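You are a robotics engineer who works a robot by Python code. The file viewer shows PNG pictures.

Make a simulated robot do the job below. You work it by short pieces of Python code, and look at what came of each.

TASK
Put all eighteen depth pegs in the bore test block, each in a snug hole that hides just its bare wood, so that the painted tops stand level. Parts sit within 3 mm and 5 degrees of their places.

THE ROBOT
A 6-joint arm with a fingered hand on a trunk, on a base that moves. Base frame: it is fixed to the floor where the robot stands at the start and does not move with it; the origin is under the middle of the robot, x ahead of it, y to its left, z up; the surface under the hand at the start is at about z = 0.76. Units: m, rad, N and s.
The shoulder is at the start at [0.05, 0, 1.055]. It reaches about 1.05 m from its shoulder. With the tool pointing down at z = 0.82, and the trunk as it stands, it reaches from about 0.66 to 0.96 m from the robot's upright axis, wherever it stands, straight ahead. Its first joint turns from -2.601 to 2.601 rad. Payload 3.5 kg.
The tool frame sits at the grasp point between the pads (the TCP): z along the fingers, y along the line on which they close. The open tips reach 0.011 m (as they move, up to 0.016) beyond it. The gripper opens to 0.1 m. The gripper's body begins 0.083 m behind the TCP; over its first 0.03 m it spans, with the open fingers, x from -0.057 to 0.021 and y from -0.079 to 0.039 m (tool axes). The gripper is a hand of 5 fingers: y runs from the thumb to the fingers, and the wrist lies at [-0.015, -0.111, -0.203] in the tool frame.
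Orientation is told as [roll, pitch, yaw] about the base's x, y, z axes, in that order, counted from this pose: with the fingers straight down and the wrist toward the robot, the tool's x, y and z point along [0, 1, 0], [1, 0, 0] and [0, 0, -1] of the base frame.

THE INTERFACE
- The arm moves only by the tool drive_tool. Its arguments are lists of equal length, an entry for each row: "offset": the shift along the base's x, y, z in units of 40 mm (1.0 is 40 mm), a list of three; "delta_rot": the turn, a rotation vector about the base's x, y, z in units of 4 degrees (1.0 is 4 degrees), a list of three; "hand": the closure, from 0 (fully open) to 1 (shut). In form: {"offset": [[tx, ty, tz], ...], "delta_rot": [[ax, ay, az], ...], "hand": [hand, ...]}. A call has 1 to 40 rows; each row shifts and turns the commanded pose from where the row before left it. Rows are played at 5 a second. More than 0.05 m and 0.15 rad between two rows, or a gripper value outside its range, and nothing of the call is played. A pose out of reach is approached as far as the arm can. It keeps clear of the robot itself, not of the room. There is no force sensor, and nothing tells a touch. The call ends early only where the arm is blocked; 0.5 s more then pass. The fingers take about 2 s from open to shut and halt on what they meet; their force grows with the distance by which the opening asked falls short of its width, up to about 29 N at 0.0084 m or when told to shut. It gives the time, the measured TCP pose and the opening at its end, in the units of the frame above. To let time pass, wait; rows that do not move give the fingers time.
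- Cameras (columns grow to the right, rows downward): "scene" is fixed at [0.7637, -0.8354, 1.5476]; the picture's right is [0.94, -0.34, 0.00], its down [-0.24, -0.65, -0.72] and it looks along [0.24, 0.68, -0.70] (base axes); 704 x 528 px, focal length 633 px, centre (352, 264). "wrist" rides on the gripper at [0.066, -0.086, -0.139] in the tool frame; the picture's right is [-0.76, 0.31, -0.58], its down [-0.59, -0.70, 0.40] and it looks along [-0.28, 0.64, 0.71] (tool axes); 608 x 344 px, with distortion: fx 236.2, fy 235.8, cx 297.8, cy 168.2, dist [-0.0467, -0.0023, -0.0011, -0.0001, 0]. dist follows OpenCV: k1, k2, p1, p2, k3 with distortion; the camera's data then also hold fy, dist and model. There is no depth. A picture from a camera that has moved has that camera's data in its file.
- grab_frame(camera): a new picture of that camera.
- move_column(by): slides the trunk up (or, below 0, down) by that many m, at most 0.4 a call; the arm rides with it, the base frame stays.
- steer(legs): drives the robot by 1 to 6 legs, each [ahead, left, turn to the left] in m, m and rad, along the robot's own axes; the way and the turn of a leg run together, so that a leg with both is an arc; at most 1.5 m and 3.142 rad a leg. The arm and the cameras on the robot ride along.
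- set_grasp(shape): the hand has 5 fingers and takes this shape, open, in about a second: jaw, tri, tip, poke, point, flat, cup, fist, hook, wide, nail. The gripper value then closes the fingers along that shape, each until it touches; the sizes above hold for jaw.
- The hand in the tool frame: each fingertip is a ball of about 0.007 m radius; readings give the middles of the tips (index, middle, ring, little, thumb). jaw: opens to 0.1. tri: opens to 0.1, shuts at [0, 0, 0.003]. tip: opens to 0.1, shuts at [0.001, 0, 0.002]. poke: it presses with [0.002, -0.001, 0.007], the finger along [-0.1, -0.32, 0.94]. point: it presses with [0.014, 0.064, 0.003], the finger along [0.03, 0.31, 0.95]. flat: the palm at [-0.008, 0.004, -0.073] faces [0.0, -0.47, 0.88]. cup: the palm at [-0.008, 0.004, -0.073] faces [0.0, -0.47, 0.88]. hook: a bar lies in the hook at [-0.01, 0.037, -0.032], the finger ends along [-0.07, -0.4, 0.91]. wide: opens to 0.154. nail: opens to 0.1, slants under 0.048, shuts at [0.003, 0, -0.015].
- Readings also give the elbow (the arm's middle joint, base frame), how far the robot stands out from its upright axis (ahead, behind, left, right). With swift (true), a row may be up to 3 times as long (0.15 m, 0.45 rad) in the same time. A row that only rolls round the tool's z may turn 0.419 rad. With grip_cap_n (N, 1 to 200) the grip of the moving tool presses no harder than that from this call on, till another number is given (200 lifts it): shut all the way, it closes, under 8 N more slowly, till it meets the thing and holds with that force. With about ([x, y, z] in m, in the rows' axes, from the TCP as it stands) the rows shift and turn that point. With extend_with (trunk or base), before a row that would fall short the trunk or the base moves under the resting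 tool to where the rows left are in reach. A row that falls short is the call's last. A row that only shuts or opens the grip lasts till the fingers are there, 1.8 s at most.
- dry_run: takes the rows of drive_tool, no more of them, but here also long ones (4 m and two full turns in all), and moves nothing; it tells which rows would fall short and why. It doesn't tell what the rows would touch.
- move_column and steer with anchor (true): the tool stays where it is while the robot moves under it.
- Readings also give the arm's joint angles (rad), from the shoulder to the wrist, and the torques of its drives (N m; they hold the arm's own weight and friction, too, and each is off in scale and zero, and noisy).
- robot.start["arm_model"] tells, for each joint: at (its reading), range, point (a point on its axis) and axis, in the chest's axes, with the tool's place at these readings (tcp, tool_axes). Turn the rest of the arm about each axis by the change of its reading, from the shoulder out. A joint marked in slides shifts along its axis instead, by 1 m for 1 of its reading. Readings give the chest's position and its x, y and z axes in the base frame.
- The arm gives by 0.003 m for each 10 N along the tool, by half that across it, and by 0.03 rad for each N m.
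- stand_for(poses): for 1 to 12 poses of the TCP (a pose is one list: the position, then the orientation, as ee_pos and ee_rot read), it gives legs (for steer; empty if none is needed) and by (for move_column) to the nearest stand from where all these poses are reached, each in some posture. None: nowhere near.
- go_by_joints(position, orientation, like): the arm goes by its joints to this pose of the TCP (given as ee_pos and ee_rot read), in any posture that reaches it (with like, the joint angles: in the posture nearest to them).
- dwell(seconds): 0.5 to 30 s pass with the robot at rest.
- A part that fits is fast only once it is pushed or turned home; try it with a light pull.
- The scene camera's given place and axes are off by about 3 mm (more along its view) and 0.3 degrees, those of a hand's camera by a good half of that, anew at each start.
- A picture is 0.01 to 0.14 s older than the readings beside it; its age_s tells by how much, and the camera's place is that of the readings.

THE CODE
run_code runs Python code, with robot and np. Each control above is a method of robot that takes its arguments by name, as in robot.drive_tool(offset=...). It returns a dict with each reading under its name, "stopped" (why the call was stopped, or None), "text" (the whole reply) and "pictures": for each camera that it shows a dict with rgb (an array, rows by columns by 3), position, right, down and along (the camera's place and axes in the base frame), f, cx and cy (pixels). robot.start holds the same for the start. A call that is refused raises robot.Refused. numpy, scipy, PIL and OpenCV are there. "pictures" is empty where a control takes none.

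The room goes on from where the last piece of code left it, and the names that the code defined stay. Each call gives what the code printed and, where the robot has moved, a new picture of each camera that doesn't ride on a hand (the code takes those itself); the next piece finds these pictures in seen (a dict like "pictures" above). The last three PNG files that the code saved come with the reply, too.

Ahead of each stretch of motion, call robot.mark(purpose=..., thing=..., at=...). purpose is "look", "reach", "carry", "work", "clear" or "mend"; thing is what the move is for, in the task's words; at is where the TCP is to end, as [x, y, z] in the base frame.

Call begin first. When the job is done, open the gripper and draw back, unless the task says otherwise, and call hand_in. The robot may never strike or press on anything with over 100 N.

Request:
begin()

```text
The code runs in /workdir/runs/start0.
time: 0.0
ee_pos: [0.6452, -0.3663, 0.9583]
ee_rot: [0.0, 0.001, 0.0]
opening: 0.0999
shape: jaw
fingertips: [[0.0061, 0.055, 0.0005], [-0.0109, 0.057, 0.0038], [-0.0282, 0.0578, 0.0002], [-0.0424, 0.0535, -0.0208], [-0.0001, -0.0583, 0.0033]]
joint angles: [0.667, 1.742, 0.0, 0.147, 0.405, -1.234, -0.702]
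joint torques: [-0.74, 11.81, -0.54, 3.39, 0.7, 0.5, 0.08]
elbow: [0.4623, -0.3206, 1.144]
trunk travel left (down, up): [-0.55, 0.16]
robot x, y, heading: [-0.0004, 0.0009, -0.005]
stands out: [0.716, 0.31, 0.31, 0.434]
chest position: [-0.0005, -0.0003, 1.0551]
chest axes: [[1.0, 0.0, 0.0007], [0.0, 1.0, 0.0002], [-0.0007, -0.0002, 1.0]]
at 0 s; pictures: scene
```

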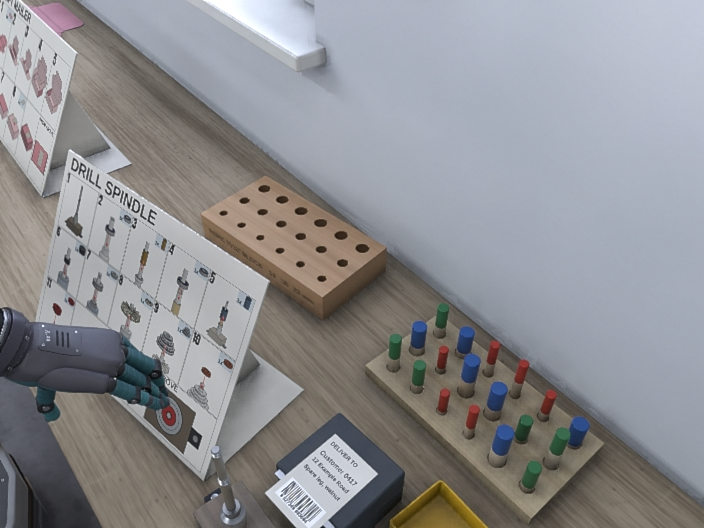

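```python
import numpy as np, cv2, json
from PIL import Image
s=robot.start
for k,v in s.items():
    if k not in('pictures',): print(k, ':', v if k!='text' else '')
print({k:{a:(b if a!='rgb' else b.shape) for a,b in v.items()} for k,v in s['pictures'].items()})
sc=robot.grab_frame(camera='scene'); print(sc.keys()); print(sc['text'])
wr=robot.grab_frame(camera='wrist'); print(wr['text'])
print({k:{a:(b if a!='rgb' else b.shape) for a,b in v.items()} for k,v in wr['pictures'].items()})
def crop(rgb,box,z,name):
    x0,y0,x1,y1=box
    im=cv2.resize(rgb[y0:y1,x0:x1],None,fx=z,fy=z,interpolation=cv2.INTER_CUBIC)
    Image.fromarray(im).save(name)
S0=sc['pictures']['scene']
crop(S0['rgb'],(190,165,400,325),5,'a.png')
crop(S0['rgb'],(355,290,615,528),4,'b.png')
crop(wr['pictures']['wrist']['rgb'],(0,0,608,344),2,'c.png')
```

```text
stopped : None
text : 
time : 0.0
ee_pos : [0.6452, -0.3663, 0.9583]
ee_rot : [0.0, 0.001, 0.0]
opening : 0.0999
shape : jaw
fingertips : [[0.0061, 0.055, 0.0005], [-0.0109, 0.057, 0.0038], [-0.0282, 0.0578, 0.0002], [-0.0424, 0.0535, -0.0208], [-0.0001, -0.0583, 0.0033]]
joint angles : [0.667, 1.742, 0.0, 0.147, 0.405, -1.234, -0.702]
joint torques : [-0.74, 11.81, -0.54, 3.39, 0.7, 0.5, 0.08]
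elbow : [0.4623, -0.3206, 1.144]
trunk travel left (down, up) : [-0.55, 0.16]
robot x, y, heading : [-0.0004, 0.0009, -0.005]
stands out : [0.716, 0.31, 0.31, 0.434]
chest position : [-0.0005, -0.0003, 1.0551]
chest axes : [[1.0, 0.0, 0.0007], [0.0, 1.0, 0.0002], [-0.0007, -0.0002, 1.0]]
arm_model : {'at': [0.66619, 1.74131, 0.0, 0.14608, 0.40492, -1.2336, -0.70145], 'range': [[-2.56563, 2.56563], [0.66323, 2.40855], [0.0, 0.0], [0.0, 0.33161], [-2.86234, 2.86234], [-2.00713, 2.00713], [-3.00197, 3.00197]], 'point': [[0.0507, 0.0002, -0.1297], [0.0508, 0.0002, 0.0003], [0.3298, -0.2191, 0.0612], [0.4584, -0.3202, 0.0893], [0.4584, -0.3202, 0.0893], [0.5359, -0.3811, 0.1062], [0.575, -0.3811, 0.0542]], 'axis': [[-0.0007, -0.0002, -1.0], [-0.618, -0.7862, 0.0006], [0.0, 0.0, 0.0], [0.7749, -0.609, 0.1692], [0.7749, -0.609, 0.1692], [-0.5158, -0.764, -0.3877], [0.6011, -0.0003, -0.7992]], 'slides': [False, False, False, True, False, False, False], 'tcp': [0.6469, -0.3661, -0.0969], 'tool_axes': [[0.0001, 1.0, -0.0003], [1.0, -0.0001, -0.0009], [-0.0009, -0.0003, -1.0]]}
{'scene': {'position': array([ 0.7637, -0.8354,  1.5476]), 'right': array([ 0.9405, -0.3398,  0.    ]), 'down': array([-0.2365, -0.6546, -0.718 ]), 'along': array([ 0.244 ,  0.6753, -0.696 ]), 'f': 632.6, 'cx': 352.0, 'cy': 264.0, 'age_s': 0.034, 'rgb': (528, 704, 3)}, 'wrist': {'position': array([ 0.5592, -0.2994,  1.0965]), 'right': array([ 0.3073, -0.7571,  0.5765]), 'down': array([-0.7032, -0.5888, -0.3985]), 'along': array([ 0.6412, -0.283 , -0.7133]), 'f': 236.2, 'cx': 297.8, 'cy': 168.2, 'fy': 235.8, 'dist': array([-0.0467, -0.0023, -0.0011, -0.0001,  0.    ]), 'model': 'radial', 'age_s': 0.026, 'rgb': (344, 608, 3)}}
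dict_keys(['stopped', 'text', 'taken', 'pictures'])
taken
taken
{'wrist': {'position': array([ 0.5592, -0.2994,  1.0965]), 'right': array([ 0.3073, -0.7571,  0.5765]), 'down': array([-0.7032, -0.5888, -0.3985]), 'along': array([ 0.6412, -0.283 , -0.7133]), 'f': 236.2, 'cx': 297.8, 'cy': 168.2, 'fy': 235.8, 'dist': array([-0.0467, -0.0023, -0.0011, -0.0001,  0.    ]), 'model': 'radial', 'age_s': 0.026, 'rgb': (344, 608, 3)}}
at 0 s; pictures: a.png, b.png, c.png
```

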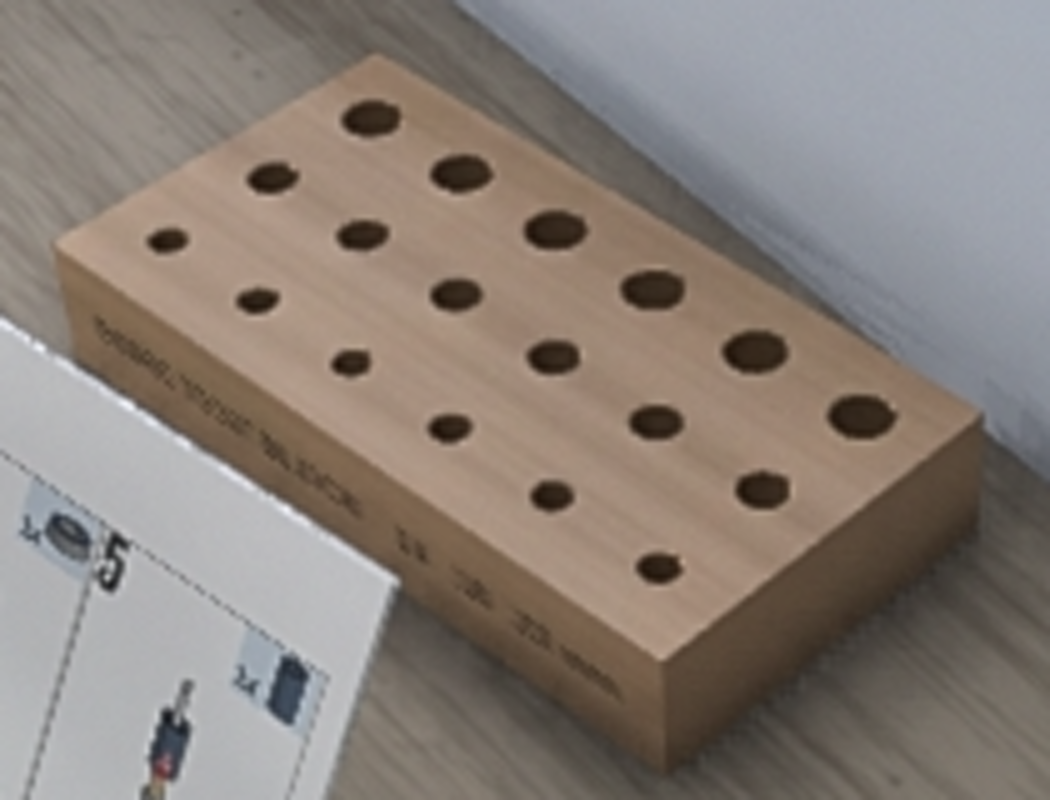

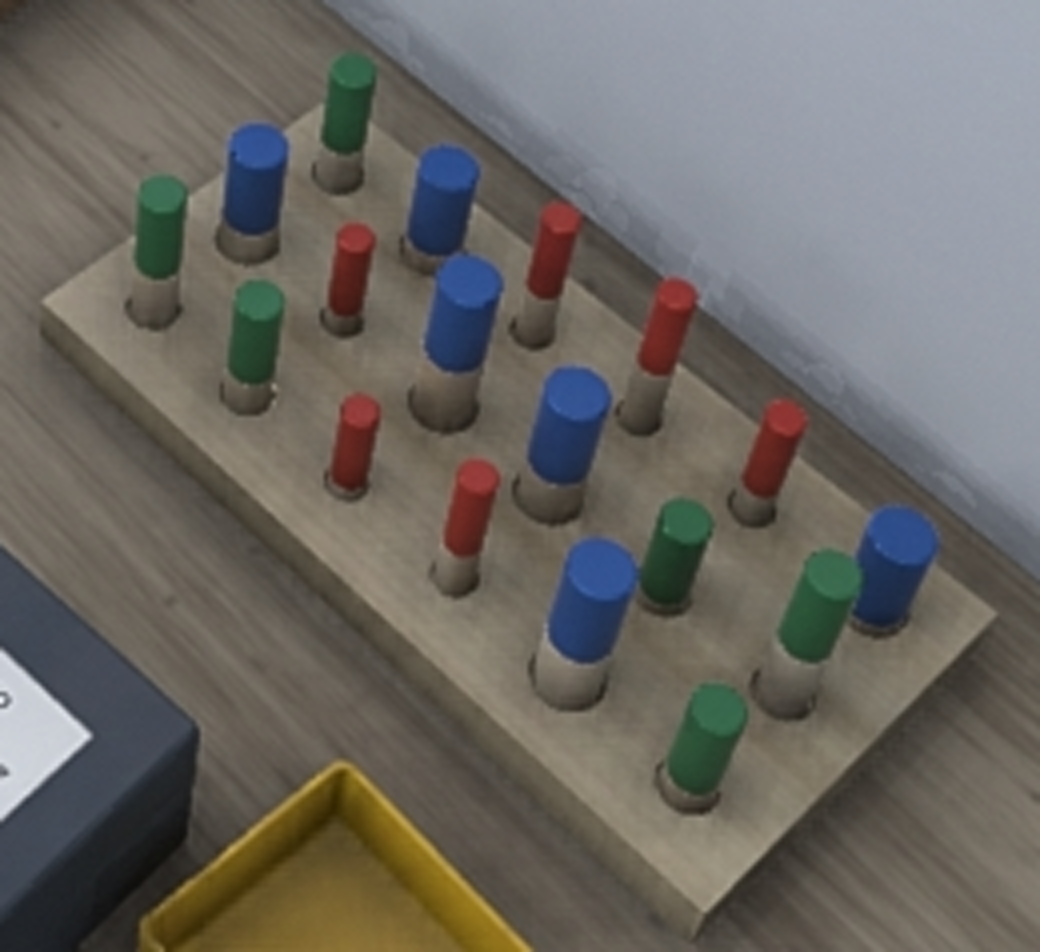

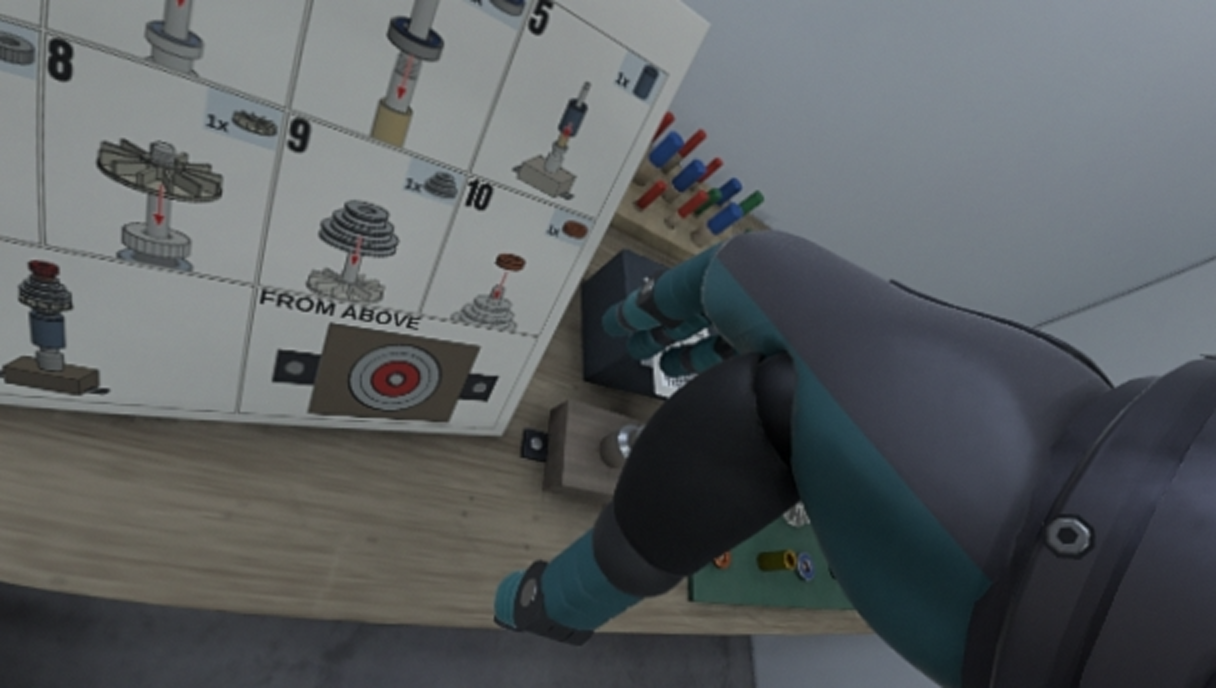

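```python
def ray(c,u,v):
    if 'dist' in c and c['dist'] is not None:
        K=np.array([[c['f'],0,c['cx']],[0,c['fy'],c['cy']],[0,0,1]])
        p=cv2.undistortPoints(np.array([[[u,v]]],float),K,np.array(c['dist'],float))[0,0]
        x,y=p
    else:
        x=(u-c['cx'])/c['f'];y=(v-c['cy'])/c['f']
    d=np.array(c['along'])+x*np.array(c['right'])+y*np.array(c['down'])
    return d/np.linalg.norm(d)
def onz(c,u,v,z):
    d=ray(c,u,v);p=np.array(c['position']);return p+d*(z-p[2])/d[2]
def proj(c,P):
    P=np.atleast_2d(np.array(P,float))-np.array(c['position'])
    z=P@np.array(c['along']);x=P@np.array(c['right'])/z;y=P@np.array(c['down'])/z
    if 'dist' in c and c['dist'] is not None:
        k1,k2,p1,p2,k3=c['dist'];r2=x*x+y*y;g=1+k1*r2+k2*r2*r2+k3*r2**3
        xd=x*g+2*p1*x*y+p2*(r2+2*x*x);yd=y*g+p1*(r2+2*y*y)+2*p2*x*y
        return np.stack([c['cx']+c['f']*xd,c['cy']+c['fy']*yd],1)
    return np.stack([c['cx']+c['f']*x,c['cy']+c['f']*y],1)
def avg(cam,n=8):
    fs=[robot.grab_frame(camera=cam)['pictures'][cam] for i in range(n)]
    c=dict(fs[-1]);a=np.mean([f['rgb'].astype(float) for f in fs],0)
    c['rgbf']=a;c['rgb']=np.clip(a+.5,0,255).astype(np.uint8);c['sd']=np.std([f['rgb'].astype(float) for f in fs],0).mean()
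    return c
S0=avg('scene',8);print(S0['sd'])
np.set_printoptions(precision=4,suppress=True,linewidth=160)
# block corners (crop coords /5)
def cc(x,y,x0,y0,z): return (x0+(x+.5)/z-.5,y0+(y+.5)/z-.5)
print('block bottom',onz(S0,*cc(667,772,190,165,5),0.76),onz(S0,*cc(978,530,190,165,5),0.76))
for z in (0.80,0.805,0.81,0.815):
    print(z,[onz(S0,*cc(x,y,190,165,5),z) for x,y in[(665,660),(984,414),(375,53),(55,245)]])
print('rack bottom',onz(S0,*cc(697,936,355,290,4),0.76),onz(S0,*cc(42,335,355,290,4),0.76))
for z in (0.77,0.775,0.78):
    print(z,[onz(S0,*cc(x,y,355,290,4),z) for x,y in[(703,910),(997,615),(43,302)]])
print('sign bottom',onz(S0,205,479,0.76),onz(S0,303,391,0.76))
for z in (0.95,0.98,1.0,1.02,1.04):print(z,onz(S0,269,281,z),onz(S0,70,151,z))
print('wall',onz(S0,280,167,0.76),onz(S0,700,500,0.76),onz(S0,420,280,0.76),onz(S0,90,10,.76))
crop(S0['rgb'],(0,0,704,528),2,'a.png')
crop(S0['rgb'],(200,220,330,320),8,'b.png')
```

```text
0.7364954193266676
block bottom [ 0.951 -0.177  0.76 ] [ 1.0894 -0.107   0.76  ]
0.8 [array([ 0.9555, -0.1649,  0.8   ]), array([ 1.0964, -0.0913,  0.8   ]), array([0.9487, 0.1872, 0.8   ]), array([0.8079, 0.1111, 0.8   ])]
0.805 [array([ 0.9543, -0.1694,  0.805 ]), array([ 1.0942, -0.0963,  0.805 ]), array([0.9474, 0.1803, 0.805 ]), array([0.8076, 0.1048, 0.805 ])]
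0.81 [array([ 0.953 , -0.1739,  0.81  ]), array([ 1.0919, -0.1012,  0.81  ]), array([0.9462, 0.1735, 0.81  ]), array([0.8073, 0.0985, 0.81  ])]
0.815 [array([ 0.9517, -0.1784,  0.815 ]), array([ 1.0897, -0.1062,  0.815 ]), array([0.9449, 0.1667, 0.815 ]), array([0.807 , 0.0921, 0.815 ])]
rack bottom [ 1.0896 -0.5876  0.76  ] [ 0.9775 -0.3024  0.76  ]
0.77 [array([ 1.0915, -0.5843,  0.77  ]), array([ 1.2403, -0.5291,  0.77  ]), array([ 0.9805, -0.295 ,  0.77  ])]
0.775 [array([ 1.0894, -0.5859,  0.775 ]), array([ 1.2373, -0.531 ,  0.775 ]), array([ 0.9791, -0.2985,  0.775 ])]
0.78 [array([ 1.0873, -0.5875,  0.78  ]), array([ 1.2342, -0.533 ,  0.78  ]), array([ 0.9777, -0.3019,  0.78  ])]
sign bottom [ 0.7177 -0.3898  0.76  ] [ 0.8796 -0.3009  0.76  ]
0.95 [ 0.8591 -0.2487  0.95  ] [0.6237 0.1579 0.95  ]
0.98 [ 0.8544 -0.2781  0.98  ] [0.6307 0.1081 0.98  ]
1.0 [ 0.8512 -0.2978  1.    ] [0.6354 0.0748 1.    ]
1.02 [ 0.848  -0.3174  1.02  ] [0.6401 0.0416 1.02  ]
1.04 [ 0.8448 -0.337   1.04  ] [0.6448 0.0083 1.04  ]
wall [0.9965 0.2593 0.76  ] [ 1.3138 -0.6359  0.76  ] [ 1.1377 -0.1492  0.76  ] [0.666  1.2487 0.76  ]
at 0 s; pictures: a.png, b.png
```

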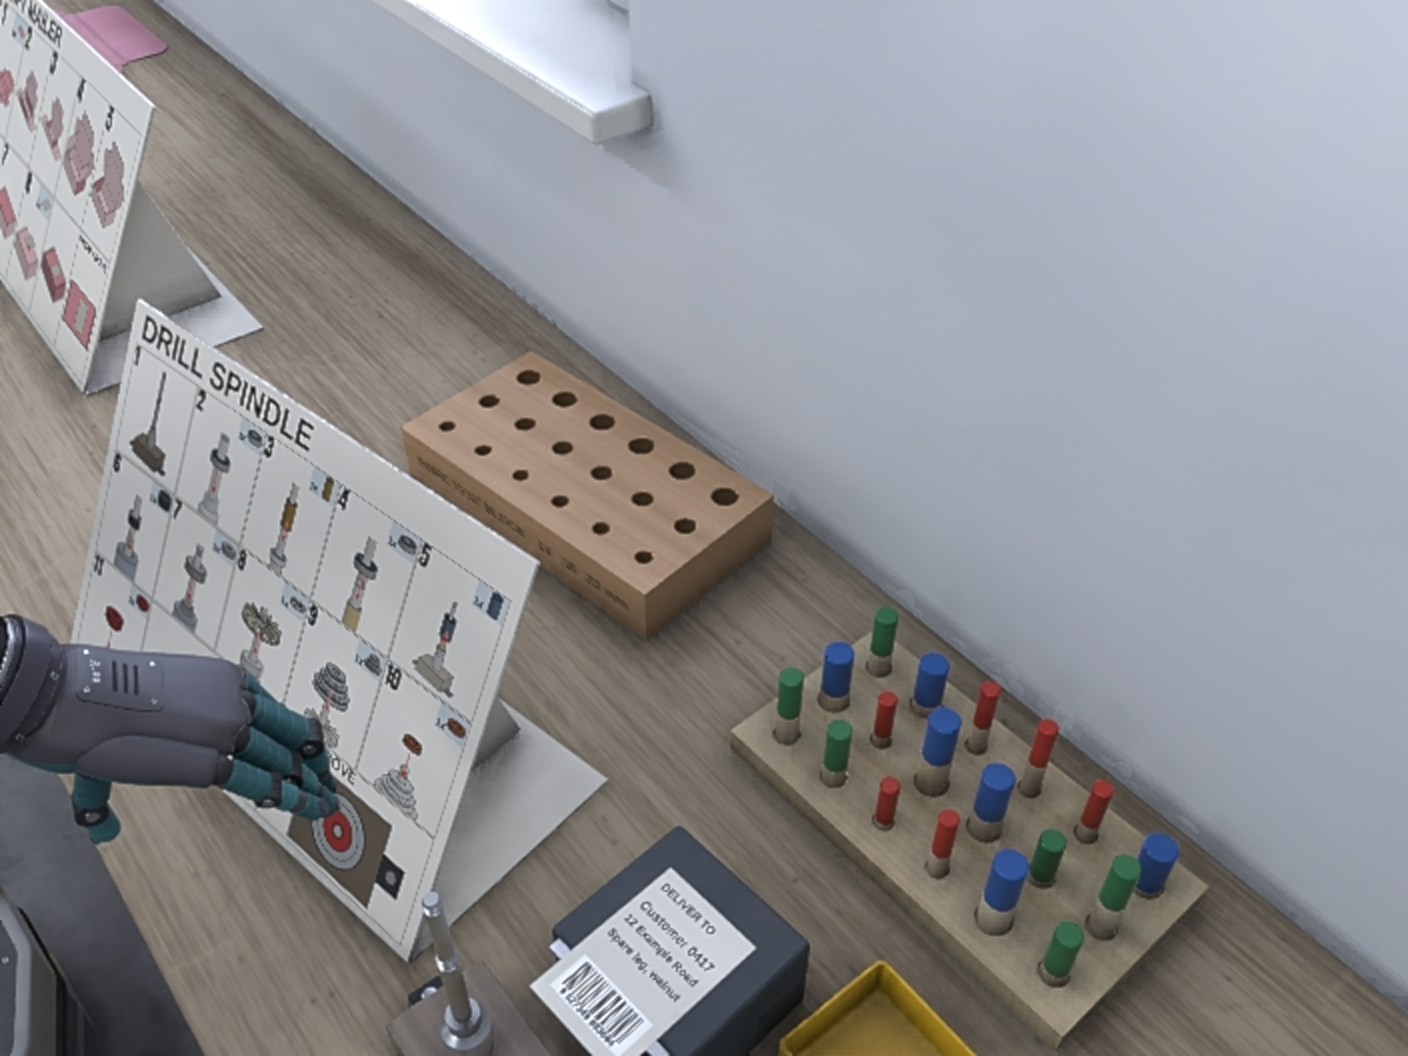

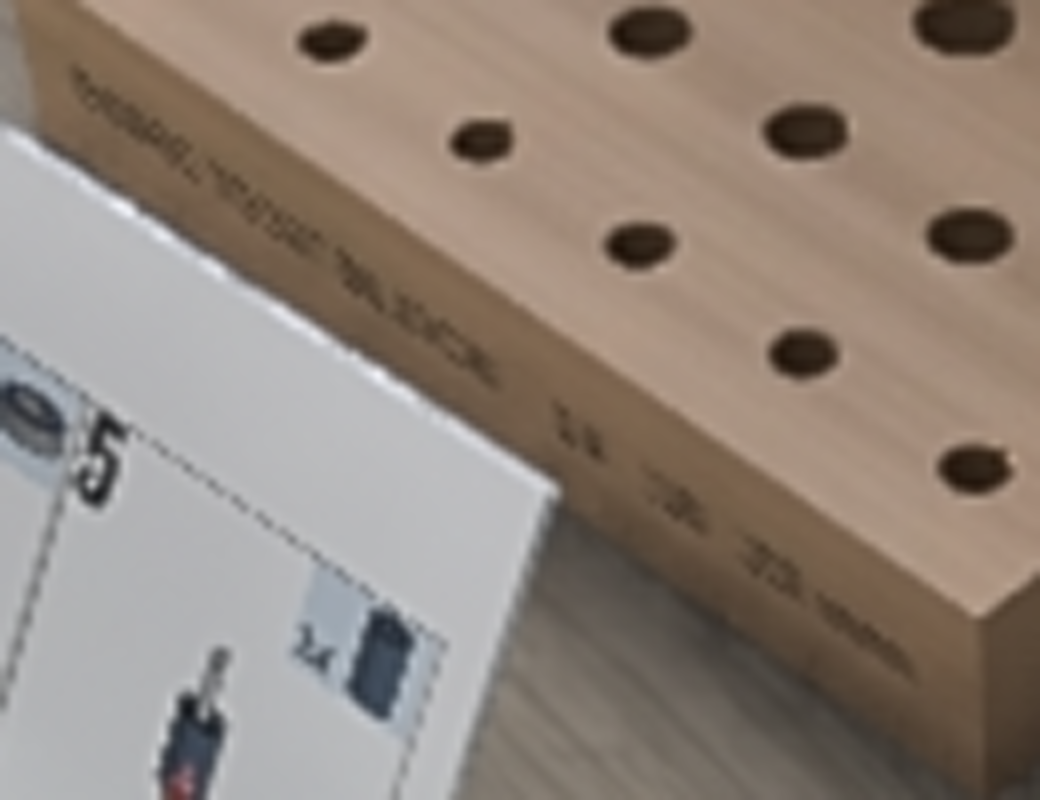

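```python
W0=avg('wrist',6)
print('edge wrist',[onz(W0,u/2,v/2,0.76) for u,v in [(0,583),(250,612),(490,626),(750,634),(860,633)]])
print('edge scene',[onz(S0,u/2,v/2,0.76) for u,v in [(0,735),(60,805),(130,920),(200,1050)]])
def tri(obs):
    A=np.zeros((3,3));b=np.zeros(3)
    for c,u,v in obs:
        d=ray(c,u,v);M=np.eye(3)-np.outer(d,d);A+=M;b+=M@np.array(c['position'])
    P=np.linalg.solve(A,b)
    return P,[proj(c,P)[0]-[u,v] for c,u,v in obs]
print('sign top R',tri([(S0,269,282),(W0,355,11)]))
print('sign bot R',tri([(S0,205,479),(W0,251,217)]))
# holes
g=S0['rgbf'].mean(2)
hp=[(167,240),(258,300),(350,362),(450,427),(552,495),(659,567),(272,177),(362,235),(456,294),(553,357),(656,422),(763,490),(371,118),(461,173),(555,230),(653,289),(755,352),(861,416)]
H=[]
for x,y in hp:
    u,v=cc(x,y,190,165,5);iu,iv=int(round(u)),int(round(v))
    p=g[iv-7:iv+8,iu-10:iu+11];bg=np.median(p[p>p.mean()]);lo=p[6:9,9:12].mean()
    w=np.clip((bg-p)/(bg-lo),0,1);w[w<0.15]=0
    yy,xx=np.mgrid[iv-7:iv+8,iu-10:iu+11]
    m=((xx-u)/9)**2+((yy-v)/6.5)**2<1;w=w*m
    H.append(((w*xx).sum()/w.sum(),(w*yy).sum()/w.sum(),w.sum(),lo))
H=np.array(H);HS=H[:,:2].copy()
HP=np.array([onz(S0,u,v,0.815) for u,v in HS])
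for h,P in zip(H,HP):
    d=P-S0['position'];zc=d@S0['along'];r=np.linalg.norm(d)
    area=h[2]/S0['f']**2*zc**3/abs(d[2])
    print(h,P,2*np.sqrt(area/np.pi))
print(np.linalg.norm(np.diff(HP.reshape(3,6,3),axis=1),axis=2),np.linalg.norm(np.diff(HP.reshape(3,6,3),axis=0),axis=2))
d=HP[0]-HP[5];print(np.degrees(np.arctan2(d[1],d[0])))
crop(S0['rgb'],(375,295,505,425),8,'a.png')
crop(S0['rgb'],(455,375,605,505),8,'b.png')
```

```text
edge wrist [array([ 0.5162, -0.2132,  0.76  ]), array([ 0.5525, -0.3146,  0.76  ]), array([ 0.5987, -0.4468,  0.76  ]), array([ 0.6837, -0.697 ,  0.76  ]), array([ 0.7486, -0.8841,  0.76  ])]
edge scene [array([ 0.4558, -0.1022,  0.76  ]), array([ 0.4992, -0.1847,  0.76  ]), array([ 0.5442, -0.298 ,  0.76  ]), array([ 0.5825, -0.4063,  0.76  ])]
sign top R (array([ 0.848 , -0.3179,  1.0226]), [array([-0.0535, -2.2762]), array([-0.155,  2.879])])
sign bot R (array([ 0.7177, -0.3923,  0.7641]), [array([-0.1093,  0.119 ]), array([ 0.0231, -0.1462])])
[223.0377 212.7178  29.2883  35.3056] [0.8458 0.0808 0.815 ] 0.013883746018545336
[241.0368 224.7272  30.9884  32.838 ] [0.8691 0.0368 0.815 ] 0.013835115146427409
[259.8076 237.1943  31.9837  39.2824] [ 0.8924 -0.0071  0.815 ] 0.013609712562468502
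[279.4608 250.2191  37.9868  36.9444] [ 0.9159 -0.0509  0.815 ] 0.014351259428554863
[299.9141 263.7734  39.7709  34.0694] [ 0.9392 -0.0946  0.815 ] 0.014200056894432269
[321.3417 278.1973  42.5293  34.162 ] [ 0.9624 -0.1388  0.815 ] 0.014180777543116899
[244.0127 200.1843  46.6462  36.9769] [0.8898 0.1037 0.815 ] 0.01812434773881562
[262.0342 211.6469  47.5991  36.9167] [0.9131 0.0597 0.815 ] 0.01775013757480351
[280.755  223.5383  52.5532  40.7917] [0.9364 0.0159 0.815 ] 0.018073172375242523
[300.2427 236.0296  56.6127  39.6389] [ 0.9595 -0.028   0.815 ] 0.018160891332902912
[320.7457 249.0198  59.3006  40.8843] [ 0.9829 -0.072   0.815 ] 0.017984912957448952
[342.0153 262.6044  63.8322  39.4954] [ 1.006  -0.1158  0.815 ] 0.018041448411838357
[263.8869 188.2888  66.8489  42.5833] [0.9334 0.1264 0.815 ] 0.02242135104315459
[281.7691 199.2367  70.2471  40.5694] [0.9565 0.0826 0.815 ] 0.02229943331425435
[300.5731 210.6116  76.0906  39.6528] [0.9799 0.0387 0.815 ] 0.02250465937920332
[320.1588 222.5285  79.7246  42.1389] [ 1.0032 -0.0053  0.815 ] 0.02231933765591191
[340.5841 234.934   87.1106  40.3241] [ 1.0266 -0.0492  0.815 ] 0.022591077058377637
[361.7705 247.9168  92.6466  39.4028] [ 1.0496 -0.0931  0.815 ] 0.022542212919100083
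[[0.0498 0.0497 0.0497 0.0495 0.0499]
 [0.0498 0.0496 0.0497 0.0498 0.0496]
 [0.0495 0.0497 0.0498 0.0498 0.0496]] [[0.0496 0.0496 0.0496 0.0493 0.0492 0.0494]
 [0.0492 0.049  0.0491 0.0493 0.0493 0.0492]]
117.96306607373913
at 0 s; pictures: a.png, b.png
```

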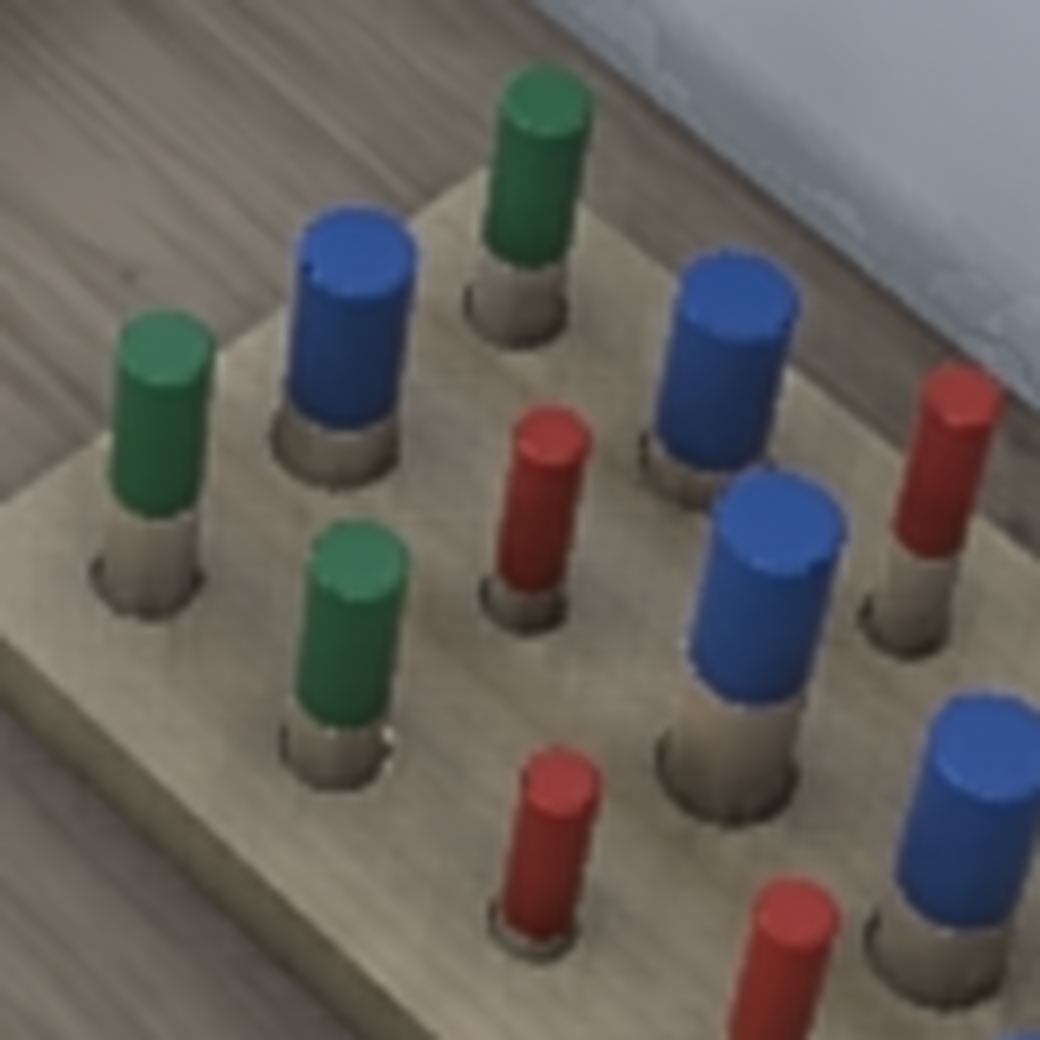

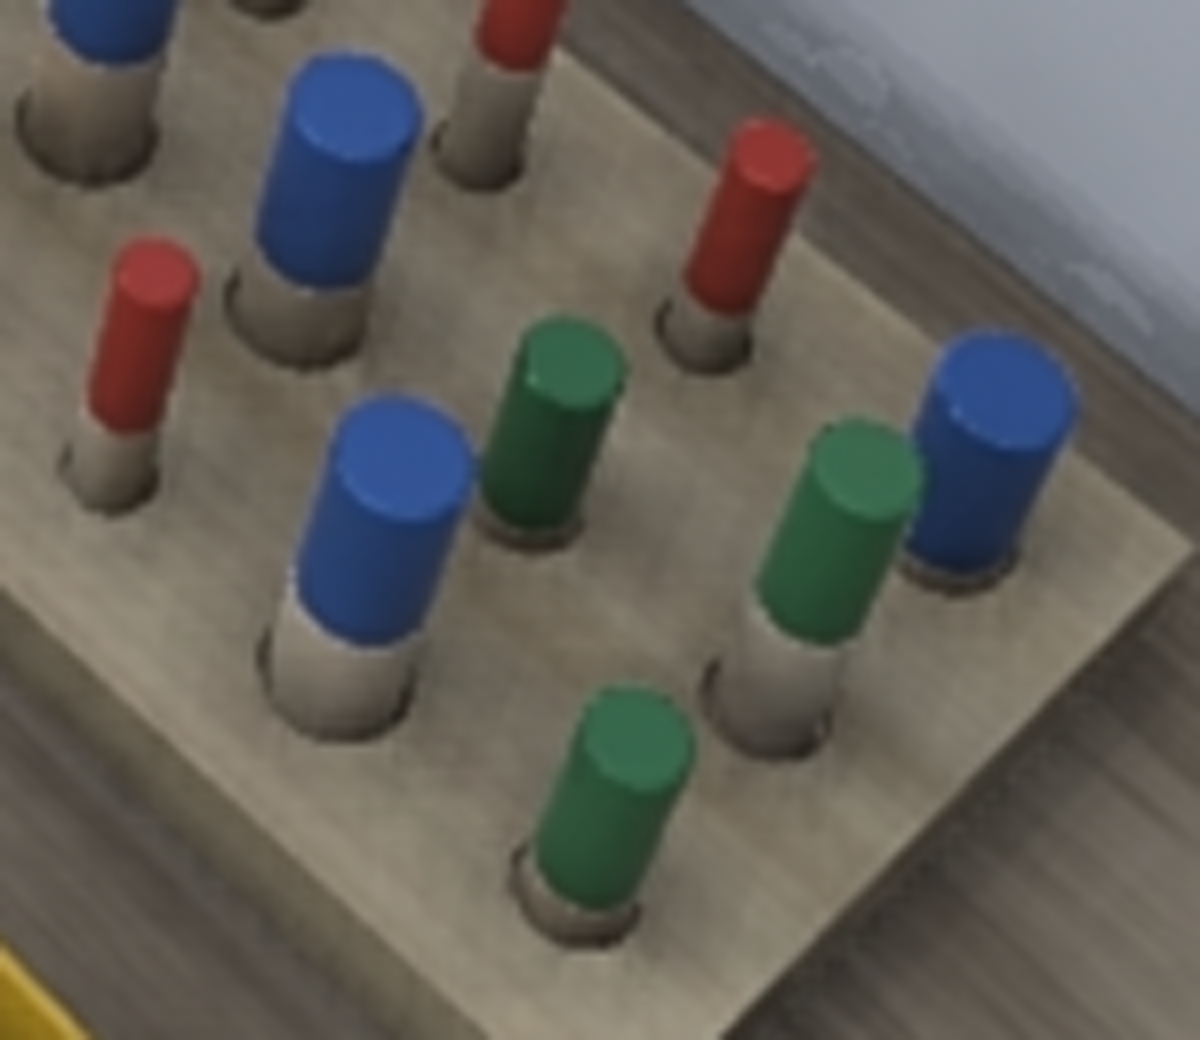

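```python
def gam(c,g=0.6): return (255*(c['rgbf']/255)**g).astype(np.uint8)
crop(gam(W0),(0,230,608,344),2,'a.png')
crop(gam(S0),(0,340,130,528),5,'b.png')
th=np.radians(19.1);Rb=np.array([[np.cos(th),-np.sin(th),0],[np.sin(th),np.cos(th),0],[0,0,1]])
B=lambda P:np.array(P)@Rb      # base->bench
Bi=lambda P:np.array(P)@Rb.T   # bench->base
for z in (0,0.3,0.6,0.7):
    print(z,[B(onz(W0,u,v,z)) for u,v in[(376,318),(378,343),(0,343),(425,343)]])
for z in (0.1,0.2,0.3,0.4):
    print(z,[onz(S0,u,v,z) for u,v in[(0,445),(15,465),(30,500),(45,527)]])
print(B(HP))
poses=[list(HP[i]+[0,0,0.03])+[0,0,y] for i,y in[(0,1.6),(5,1.6),(12,0.8),(17,0.5)]]+[[1.2,-0.51,0.83,0,0,0],[1.02,-0.31,0.83,0,0,0.3]]
r=robot.stand_for(poses=poses);print(r)
```

```text
0 [array([ 0.3844, -1.8316,  0.    ]), array([ 0.2535, -1.8296,  0.    ]), array([ 0.2514, -0.2031,  0.    ]), array([ 0.2257, -2.3397,  0.    ])]
0.3 [array([ 0.397 , -1.4579,  0.3   ]), array([ 0.3019, -1.4565,  0.3   ]), array([ 0.3004, -0.275 ,  0.3   ]), array([ 0.2817, -1.827 ,  0.3   ])]
0.6 [array([ 0.4096, -1.0843,  0.6   ]), array([ 0.3503, -1.0834,  0.6   ]), array([ 0.3494, -0.3469,  0.6   ]), array([ 0.3377, -1.3144,  0.6   ])]
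0.7 [array([ 0.4138, -0.9597,  0.7   ]), array([ 0.3665, -0.959 ,  0.7   ]), array([ 0.3657, -0.3709,  0.7   ]), array([ 0.3564, -1.1435,  0.7   ])]
0.1 [array([0.2065, 0.2519, 0.1   ]), array([0.2434, 0.1802, 0.1   ]), array([0.2787, 0.0718, 0.1   ]), array([ 0.3114, -0.0085,  0.1   ])]
0.2 [array([0.245 , 0.1768, 0.2   ]), array([0.2793, 0.11  , 0.2   ]), array([0.3122, 0.0091, 0.2   ]), array([ 0.3426, -0.0657,  0.2   ])]
0.3 [array([0.2835, 0.1017, 0.3   ]), array([0.3153, 0.0399, 0.3   ]), array([ 0.3457, -0.0535,  0.3   ]), array([ 0.3739, -0.1228,  0.3   ])]
0.4 [array([0.3219, 0.0266, 0.4   ]), array([ 0.3512, -0.0303,  0.4   ]), array([ 0.3792, -0.1162,  0.4   ]), array([ 0.4051, -0.1799,  0.4   ])]
[[ 0.8256 -0.2004  0.815 ]
 [ 0.8333 -0.2496  0.815 ]
 [ 0.841  -0.2987  0.815 ]
 [ 0.8488 -0.3478  0.815 ]
 [ 0.8565 -0.3967  0.815 ]
 [ 0.864  -0.4461  0.815 ]
 [ 0.8747 -0.1932  0.815 ]
 [ 0.8824 -0.2423  0.815 ]
 [ 0.89   -0.2913  0.815 ]
 [ 0.8975 -0.3404  0.815 ]
 [ 0.9052 -0.3896  0.815 ]
 [ 0.9127 -0.4386  0.815 ]
 [ 0.9234 -0.1859  0.815 ]
 [ 0.9308 -0.2349  0.815 ]
 [ 0.9386 -0.284   0.815 ]
 [ 0.9463 -0.3333  0.815 ]
 [ 0.9539 -0.3824  0.815 ]
 [ 0.9614 -0.4315  0.815 ]]
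{'stopped': None, 'text': 'legs: [[0.3, -0.375, 0.0]]\nby: 0.0', 'legs': [[0.3, -0.375, 0.0]], 'by': 0.0, 'pictures': {}}
at 0 s; pictures: scene, a.png, b.png
```

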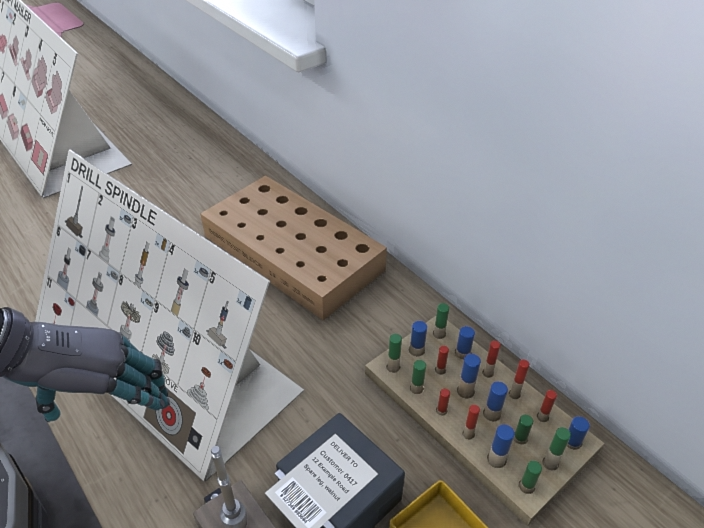

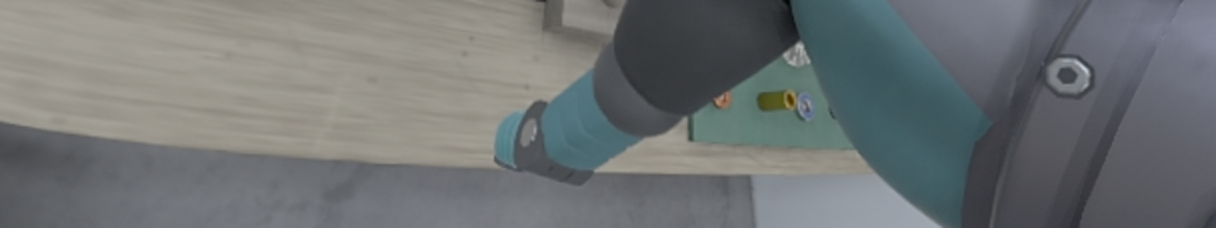

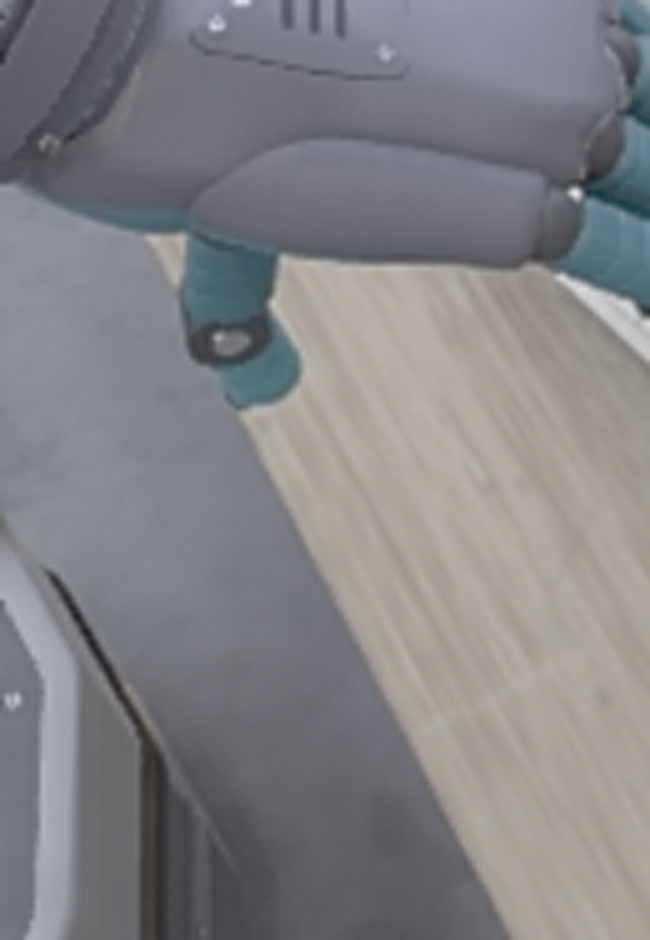

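```python
from scipy.optimize import least_squares
tops=[(162,192),(259,299),(360,410),(478,477),(600,565),(718,708),(258,145),(355,238),(470,278),(577,392),(685,520),(832,572),(352,72),(449,166),(560,217),(676,295),(785,417),(902,532)]
bases=[(153,307),(248,392),(347,481),(455,576),(568,678),(689,784),(247,240),(342,318),(444,405),(549,495),(665,590),(786,690),(338,172),(434,250),(533,328),(640,413),(752,506),(878,610)]
col='GGRRBG'+'BRBBGG'+'GBRRRB'
bp=np.array([cc(x,y,355,290,4) for x,y in bases]);tp=np.array([cc(x,y,355,290,4) for x,y in tops])
def grid(p,sp=0.05):
    x,y,z,a=p;e1=np.array([np.cos(a),np.sin(a),0]);e2=np.array([-np.sin(a),np.cos(a),0])
    return np.array([np.array([x,y,z])+e1*(r-1)*sp+e2*(2.5-k)*sp for r in range(3) for k in range(6)])
fr=least_squares(lambda p:(proj(S0,grid(p))-bp).ravel(),[1.1,-.41,.778,.36]);print('rack',fr.x,np.degrees(fr.x[3]),np.std(fr.fun))
fb=least_squares(lambda p:(proj(S0,grid(p))-HS).ravel(),[.95,0,.81,.48]);print('block',fb.x,np.degrees(fb.x[3]),np.std(fb.fun))
RP=grid(fr.x)
PT=[]
for i in range(18):
    f=least_squares(lambda z:(proj(S0,[RP[i,0],RP[i,1],z[0]])[0]-tp[i]),[.83]);PT.append(f.x[0])
    print(i,col[i],RP[i],B(RP[i]),'top',round(f.x[0],4),f.fun)
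PT=np.array(PT)
for c_ in 'RGB': print(c_,sorted([(round(PT[i],4),i) for i in range(18) if col[i]==c_]))
SA=np.array([0.848,-0.3174,1.02]);SB=np.array([0.640,0.0416,1.02])
def segd(p0,p1,q0,q1):
    t=np.linspace(0,1,101)[:,None];P=p0+t*(p1-p0);u=q1-q0
    s=np.clip((P-q0)@u/(u@u),0,1)[:,None];return np.linalg.norm(P-(q0+s*u),axis=1).min()
def Rz(a): return np.array([[np.cos(a),-np.sin(a),0],[np.sin(a),np.cos(a),0],[0,0,1]])
T0=np.array([[0,1,0],[1,0,0],[0,0,-1.]])
def wristof(P,yaw): return np.array(P)+Rz(yaw)@T0@np.array([-0.015,-0.111,-0.203])
for bx,by in[(0.095,-0.5),(0.095,-0.56),(0.095,-0.62),(0.16,-0.56),(0.2,-0.56)]:
    sh=Bi([bx+0.05,by,1.215]);print('stand',bx,by)
    for i in (0,2,5,6,11,12,17):
        out=[]
        for yd in(-60,0,30,60,90,120):
            w=wristof([HP[i,0],HP[i,1],0.84],np.radians(yd)+th)
            out.append('%d: r%.3f c%.3f'%(yd,np.linalg.norm(w-sh),segd(sh,w,SA,SB)))
        print('  hole',i,' | '.join(out))
    for i in (0,5,12,17):
        out=[]
        for yd in(-60,-30,0,30,60,90):
            w=wristof([RP[i,0],RP[i,1],PT[i]-0.012],np.radians(yd)+th)
            out.append('%d: r%.3f c%.3f'%(yd,np.linalg.norm(w-sh),segd(sh,w,SA,SB)))
        print('  peg',i,' | '.join(out))
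```

```text
0.3278  0.7781] [ 0.958  -0.6787  0.7781] top 0.8272 [0.0737 0.0145]
14 R [ 1.1452 -0.3745  0.7781] [ 0.9596 -0.7286  0.7781] top 0.8443 [0.4857 0.1214]
15 R [ 1.1631 -0.4212  0.7781] [ 0.9612 -0.7786  0.7781] top 0.8493 [0.5121 0.1594]
16 R [ 1.181  -0.4679  0.7781] [ 0.9628 -0.8286  0.7781] top 0.8321 [0.7368 0.2815]
17 B [ 1.1988 -0.5146  0.7781] [ 0.9645 -0.8786  0.7781] top 0.8215 [1.224 0.569]
R [(np.float64(0.8217), 2), (np.float64(0.8261), 7), (np.float64(0.8321), 16), (np.float64(0.8391), 3), (np.float64(0.8443), 14), (np.float64(0.8493), 15)]
G [(np.float64(0.8212), 10), (np.float64(0.8281), 5), (np.float64(0.8336), 1), (np.float64(0.8368), 12), (np.float64(0.8459), 0), (np.float64(0.8516), 11)]
B [(np.float64(0.8215), 17), (np.float64(0.8272), 13), (np.float64(0.833), 6), (np.float64(0.8395), 9), (np.float64(0.8476), 4), (np.float64(0.8523), 8)]
stand 0.095 -0.5
  hole 0 -60: r0.745 c0.059 | 0: r0.660 c0.045 | 30: r0.658 c0.048 | 60: r0.689 c0.056 | 90: r0.741 c0.067 | 120: r0.797 c0.076
  hole 2 -60: r0.712 c0.058 | 0: r0.638 c0.045 | 30: r0.645 c0.047 | 60: r0.683 c0.056 | 90: r0.737 c0.066 | 120: r0.792 c0.076
  hole 5 -60: r0.688 c0.057 | 0: r0.633 c0.043 | 30: r0.654 c0.046 | 60: r0.700 c0.055 | 90: r0.756 c0.065 | 120: r0.807 c0.075
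  hole 6 -60: r0.789 c0.068 | 0: r0.705 c0.056 | 30: r0.705 c0.059 | 60: r0.737 c0.066 | 90: r0.789 c0.075 | 120: r0.845 c0.083
  hole 11 -60: r0.736 c0.066 | 0: r0.680 c0.054 | 30: r0.701 c0.057 | 60: r0.747 c0.064 | 90: r0.803 c0.074 | 120: r0.854 c0.082
  hole 12 -60: r0.834 c0.076 | 0: r0.751 c0.066 | 30: r0.752 c0.068 | 60: r0.784 c0.074 | 90: r0.837 c0.082 | 120: r0.893 c0.090
  hole 17 -60: r0.783 c0.074 | 0: r0.728 c0.064 | 30: r0.748 c0.066 | 60: r0.794 c0.073 | 90: r0.850 c0.081 | 120: r0.902 c0.088
  peg 0 -60: r0.669 c0.043 | -30: r0.640 c0.032 | 0: r0.643 c0.065 | 30: r0.678 c0.105 | 60: r0.731 c0.124 | 90: r0.786 c0.121
  peg 5 -60: r0.740 c0.163 | -30: r0.730 c0.204 | 0: r0.752 c0.244 | 30: r0.799 c0.267 | 60: r0.856 c0.270 | 90: r0.906 c0.257
  peg 12 -60: r0.767 c0.056 | -30: r0.737 c0.048 | 0: r0.739 c0.059 | 30: r0.772 c0.090 | 60: r0.825 c0.107 | 90: r0.881 c0.108
  peg 17 -60: r0.830 c0.139 | -30: r0.816 c0.174 | 0: r0.835 c0.210 | 30: r0.880 c0.234 | 60: r0.937 c0.239 | 90: r0.988 c0.229
stand 0.095 -0.56
  hole 0 -60: r0.778 c0.058 | 0: r0.688 c0.045 | 30: r0.682 c0.048 | 60: r0.709 c0.056 | 90: r0.758 c0.066 | 120: r0.815 c0.076
  hole 2 -60: r0.739 c0.057 | 0: r0.658 c0.044 | 30: r0.660 c0.047 | 60: r0.694 c0.055 | 90: r0.747 c0.066 | 120: r0.802 c0.075
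  hole 5 -60: r0.703 c0.056 | 0: r0.640 c0.043 | 30: r0.655 c0.046 | 60: r0.698 c0.054 | 90: r0.754 c0.065 | 120: r0.806 c0.074
  hole 6 -60: r0.821 c0.067 | 0: r0.732 c0.056 | 30: r0.728 c0.058 | 60: r0.756 c0.065 | 90: r0.806 c0.074 | 120: r0.863 c0.083
  hole 11 -60: r0.750 c0.066 | 0: r0.687 c0.054 | 30: r0.703 c0.056 | 60: r0.746 c0.064 | 90: r0.801 c0.073 | 120: r0.854 c0.081
  hole 12 -60: r0.865 c0.075 | 0: r0.777 c0.065 | 30: r0.774 c0.067 | 60: r0.803 c0.073 | 90: r0.853 c0.081 | 120: r0.910 c0.089
  hole 17 -60: r0.798 c0.074 | 0: r0.735 c0.063 | 30: r0.750 c0.066 | 60: r0.793 c0.072 | 90: r0.849 c0.080 | 120: r0.902 c0.088
  peg 0 -60: r0.667 c0.042 | -30: r0.634 c0.033 | 0: r0.632 c0.070 | 30: r0.663 c0.113 | 60: r0.714 c0.135 | 90: r0.770 c0.135
  peg 5 -60: r0.719 c0.176 | -30: r0.704 c0.217 | 0: r0.723 c0.258 | 30: r0.767 c0.284 | 60: r0.823 c0.289 | 90: r0.875 c0.278
  peg 12 -60: r0.766 c0.056 | -30: r0.733 c0.047 | 0: r0.730 c0.068 | 30: r0.759 c0.102 | 60: r0.810 c0.122 | 90: r0.866 c0.124
  peg 17 -60: r0.811 c0.155 | -30: r0.793 c0.191 | 0: r0.809 c0.228 | 30: r0.851 c0.253 | 60: r0.907 c0.261 | 90: r0.960 c0.252
stand 0.095 -0.62
  hole 0 -60: r0.814 c0.058 | 0: r0.720 c0.045 | 30: r0.709 c0.047 | 60: r0.733 c0.055 | 90: r0.780 c0.066 | 120: r0.837 c0.075
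  hole 2 -60: r0.769 c0.057 | 0: r0.682 c0.044 | 30: r0.680 c0.046 | 60: r0.710 c0.055 | 90: r0.761 c0.065 | 120: r0.817 c0.074
  hole 5 -60: r0.722 c0.056 | 0: r0.651 c0.043 | 30: r0.662 c0.045 | 60: r0.701 c0.054 | 90: r0.756 c0.064 | 120: r0.811 c0.073
  hole 6 -60: r0.856 c0.067 | 0: r0.763 c0.055 | 30: r0.754 c0.058 | 60: r0.779 c0.065 | 90: r0.827 c0.074 | 120: r0.884 c0.082
  hole 11 -60: r0.769 c0.065 | 0: r0.699 c0.053 | 30: r0.710 c0.056 | 60: r0.749 c0.063 | 90: r0.804 c0.072 | 120: r0.859 c0.081
  hole 12 -60: r0.898 c0.074 | 0: r0.807 c0.064 | 30: r0.799 c0.067 | 60: r0.825 c0.073 | 90: r0.874 c0.081 | 120: r0.931 c0.088
  hole 17 -60: r0.816 c0.073 | 0: r0.747 c0.063 | 30: r0.757 c0.065 | 60: r0.797 c0.071 | 90: r0.853 c0.079 | 120: r0.907 c0.087
  peg 0 -60: r0.672 c0.042 | -30: r0.634 c0.035 | 0: r0.627 c0.074 | 30: r0.653 c0.120 | 60: r0.702 c0.146 | 90: r0.758 c0.148
  peg 5 -60: r0.702 c0.188 | -30: r0.682 c0.229 | 0: r0.697 c0.272 | 30: r0.739 c0.301 | 60: r0.794 c0.309 | 90: r0.847 c0.299
  peg 12 -60: r0.770 c0.055 | -30: r0.733 c0.050 | 0: r0.725 c0.077 | 30: r0.751 c0.114 | 60: r0.799 c0.137 | 90: r0.856 c0.141
  peg 17 -60: r0.796 c0.172 | -30: r0.775 c0.207 | 0: r0.786 c0.246 | 30: r0.826 c0.274 | 60: r0.881 c0.283 | 90: r0.935 c0.276
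stand 0.16 -0.56
  hole 0 -60: r0.728 c0.061 | 0: r0.635 c0.047 | 30: r0.626 c0.050 | 60: r0.651 c0.059 | 90: r0.699 c0.070 | 120: r0.756 c0.080
  hole 2 -60: r0.684 c0.061 | 0: r0.601 c0.046 | 30: r0.601 c0.049 | 60: r0.633 c0.058 | 90: r0.685 c0.069 | 120: r0.741 c0.079
  hole 5 -60: r0.643 c0.059 | 0: r0.578 c0.045 | 30: r0.593 c0.048 | 60: r0.635 c0.057 | 90: r0.691 c0.068 | 120: r0.743 c0.078
  hole 6 -60: r0.770 c0.071 | 0: r0.678 c0.059 | 30: r0.671 c0.061 | 60: r0.697 c0.069 | 90: r0.746 c0.079 | 120: r0.803 c0.087
  hole 11 -60: r0.690 c0.069 | 0: r0.625 c0.057 | 30: r0.640 c0.059 | 60: r0.682 c0.067 | 90: r0.738 c0.077 | 120: r0.791 c0.086
  hole 12 -60: r0.812 c0.080 | 0: r0.722 c0.069 | 30: r0.716 c0.071 | 60: r0.743 c0.078 | 90: r0.793 c0.086 | 120: r0.850 c0.094
  hole 17 -60: r0.737 c0.078 | 0: r0.673 c0.067 | 30: r0.687 c0.069 | 60: r0.730 c0.076 | 90: r0.786 c0.085 | 120: r0.839 c0.092
  peg 0 -60: r0.605 c0.045 | -30: r0.572 c0.035 | 0: r0.571 c0.070 | 30: r0.602 c0.112 | 60: r0.654 c0.133 | 90: r0.709 c0.133
  peg 5 -60: r0.660 c0.171 | -30: r0.648 c0.211 | 0: r0.669 c0.250 | 30: r0.715 c0.273 | 60: r0.771 c0.277 | 90: r0.821 c0.266
  peg 12 -60: r0.704 c0.060 | -30: r0.670 c0.051 | 0: r0.668 c0.069 | 30: r0.698 c0.101 | 60: r0.748 c0.121 | 90: r0.804 c0.123
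  peg 17 -60: r0.751 c0.152 | -30: r0.735 c0.185 | 0: r0.753 c0.220 | 30: r0.796 c0.243 | 60: r0.852 c0.250 | 90: r0.904 c0.241
stand 0.2 -0.56
  hole 0 -60: r0.698 c0.064 | 0: r0.604 c0.049 | 30: r0.593 c0.052 | 60: r0.616 c0.061 | 90: r0.664 c0.073 | 120: r0.720 c0.083
  hole 2 -60: r0.652 c0.063 | 0: r0.566 c0.048 | 30: r0.565 c0.051 | 60: r0.596 c0.060 | 90: r0.648 c0.072 | 120: r0.703 c0.082
  hole 5 -60: r0.607 c0.062 | 0: r0.541 c0.046 | 30: r0.555 c0.049 | 60: r0.597 c0.059 | 90: r0.652 c0.071 | 120: r0.704 c0.081
  hole 6 -60: r0.739 c0.074 | 0: r0.646 c0.061 | 30: r0.637 c0.064 | 60: r0.662 c0.072 | 90: r0.710 c0.082 | 120: r0.767 c0.090
  hole 11 -60: r0.653 c0.072 | 0: r0.588 c0.059 | 30: r0.602 c0.062 | 60: r0.644 c0.070 | 90: r0.699 c0.080 | 120: r0.752 c0.089
  hole 12 -60: r0.781 c0.082 | 0: r0.689 c0.071 | 30: r0.682 c0.074 | 60: r0.708 c0.081 | 90: r0.757 c0.089 | 120: r0.813 c0.097
  hole 17 -60: r0.700 c0.081 | 0: r0.635 c0.070 | 30: r0.649 c0.072 | 60: r0.691 c0.079 | 90: r0.747 c0.088 | 120: r0.800 c0.096
  peg 0 -60: r0.567 c0.046 | -30: r0.534 c0.036 | 0: r0.534 c0.070 | 30: r0.565 c0.111 | 60: r0.617 c0.132 | 90: r0.672 c0.132
  peg 5 -60: r0.625 c0.169 | -30: r0.614 c0.207 | 0: r0.637 c0.244 | 30: r0.684 c0.265 | 60: r0.739 c0.269 | 90: r0.789 c0.257
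  peg 12 -60: r0.665 c0.063 | -30: r0.632 c0.054 | 0: r0.630 c0.070 | 30: r0.660 c0.101 | 60: r0.711 c0.120 | 90: r0.767 c0.123
  peg 17 -60: r0.715 c0.149 | -30: r0.700 c0.181 | 0: r0.719 c0.215 | 30: r0.763 c0.236 | 60: r0.819 c0.242 | 90: r0.870 c0.234
at 0 s; pictures: none, as the robot has not moved
```

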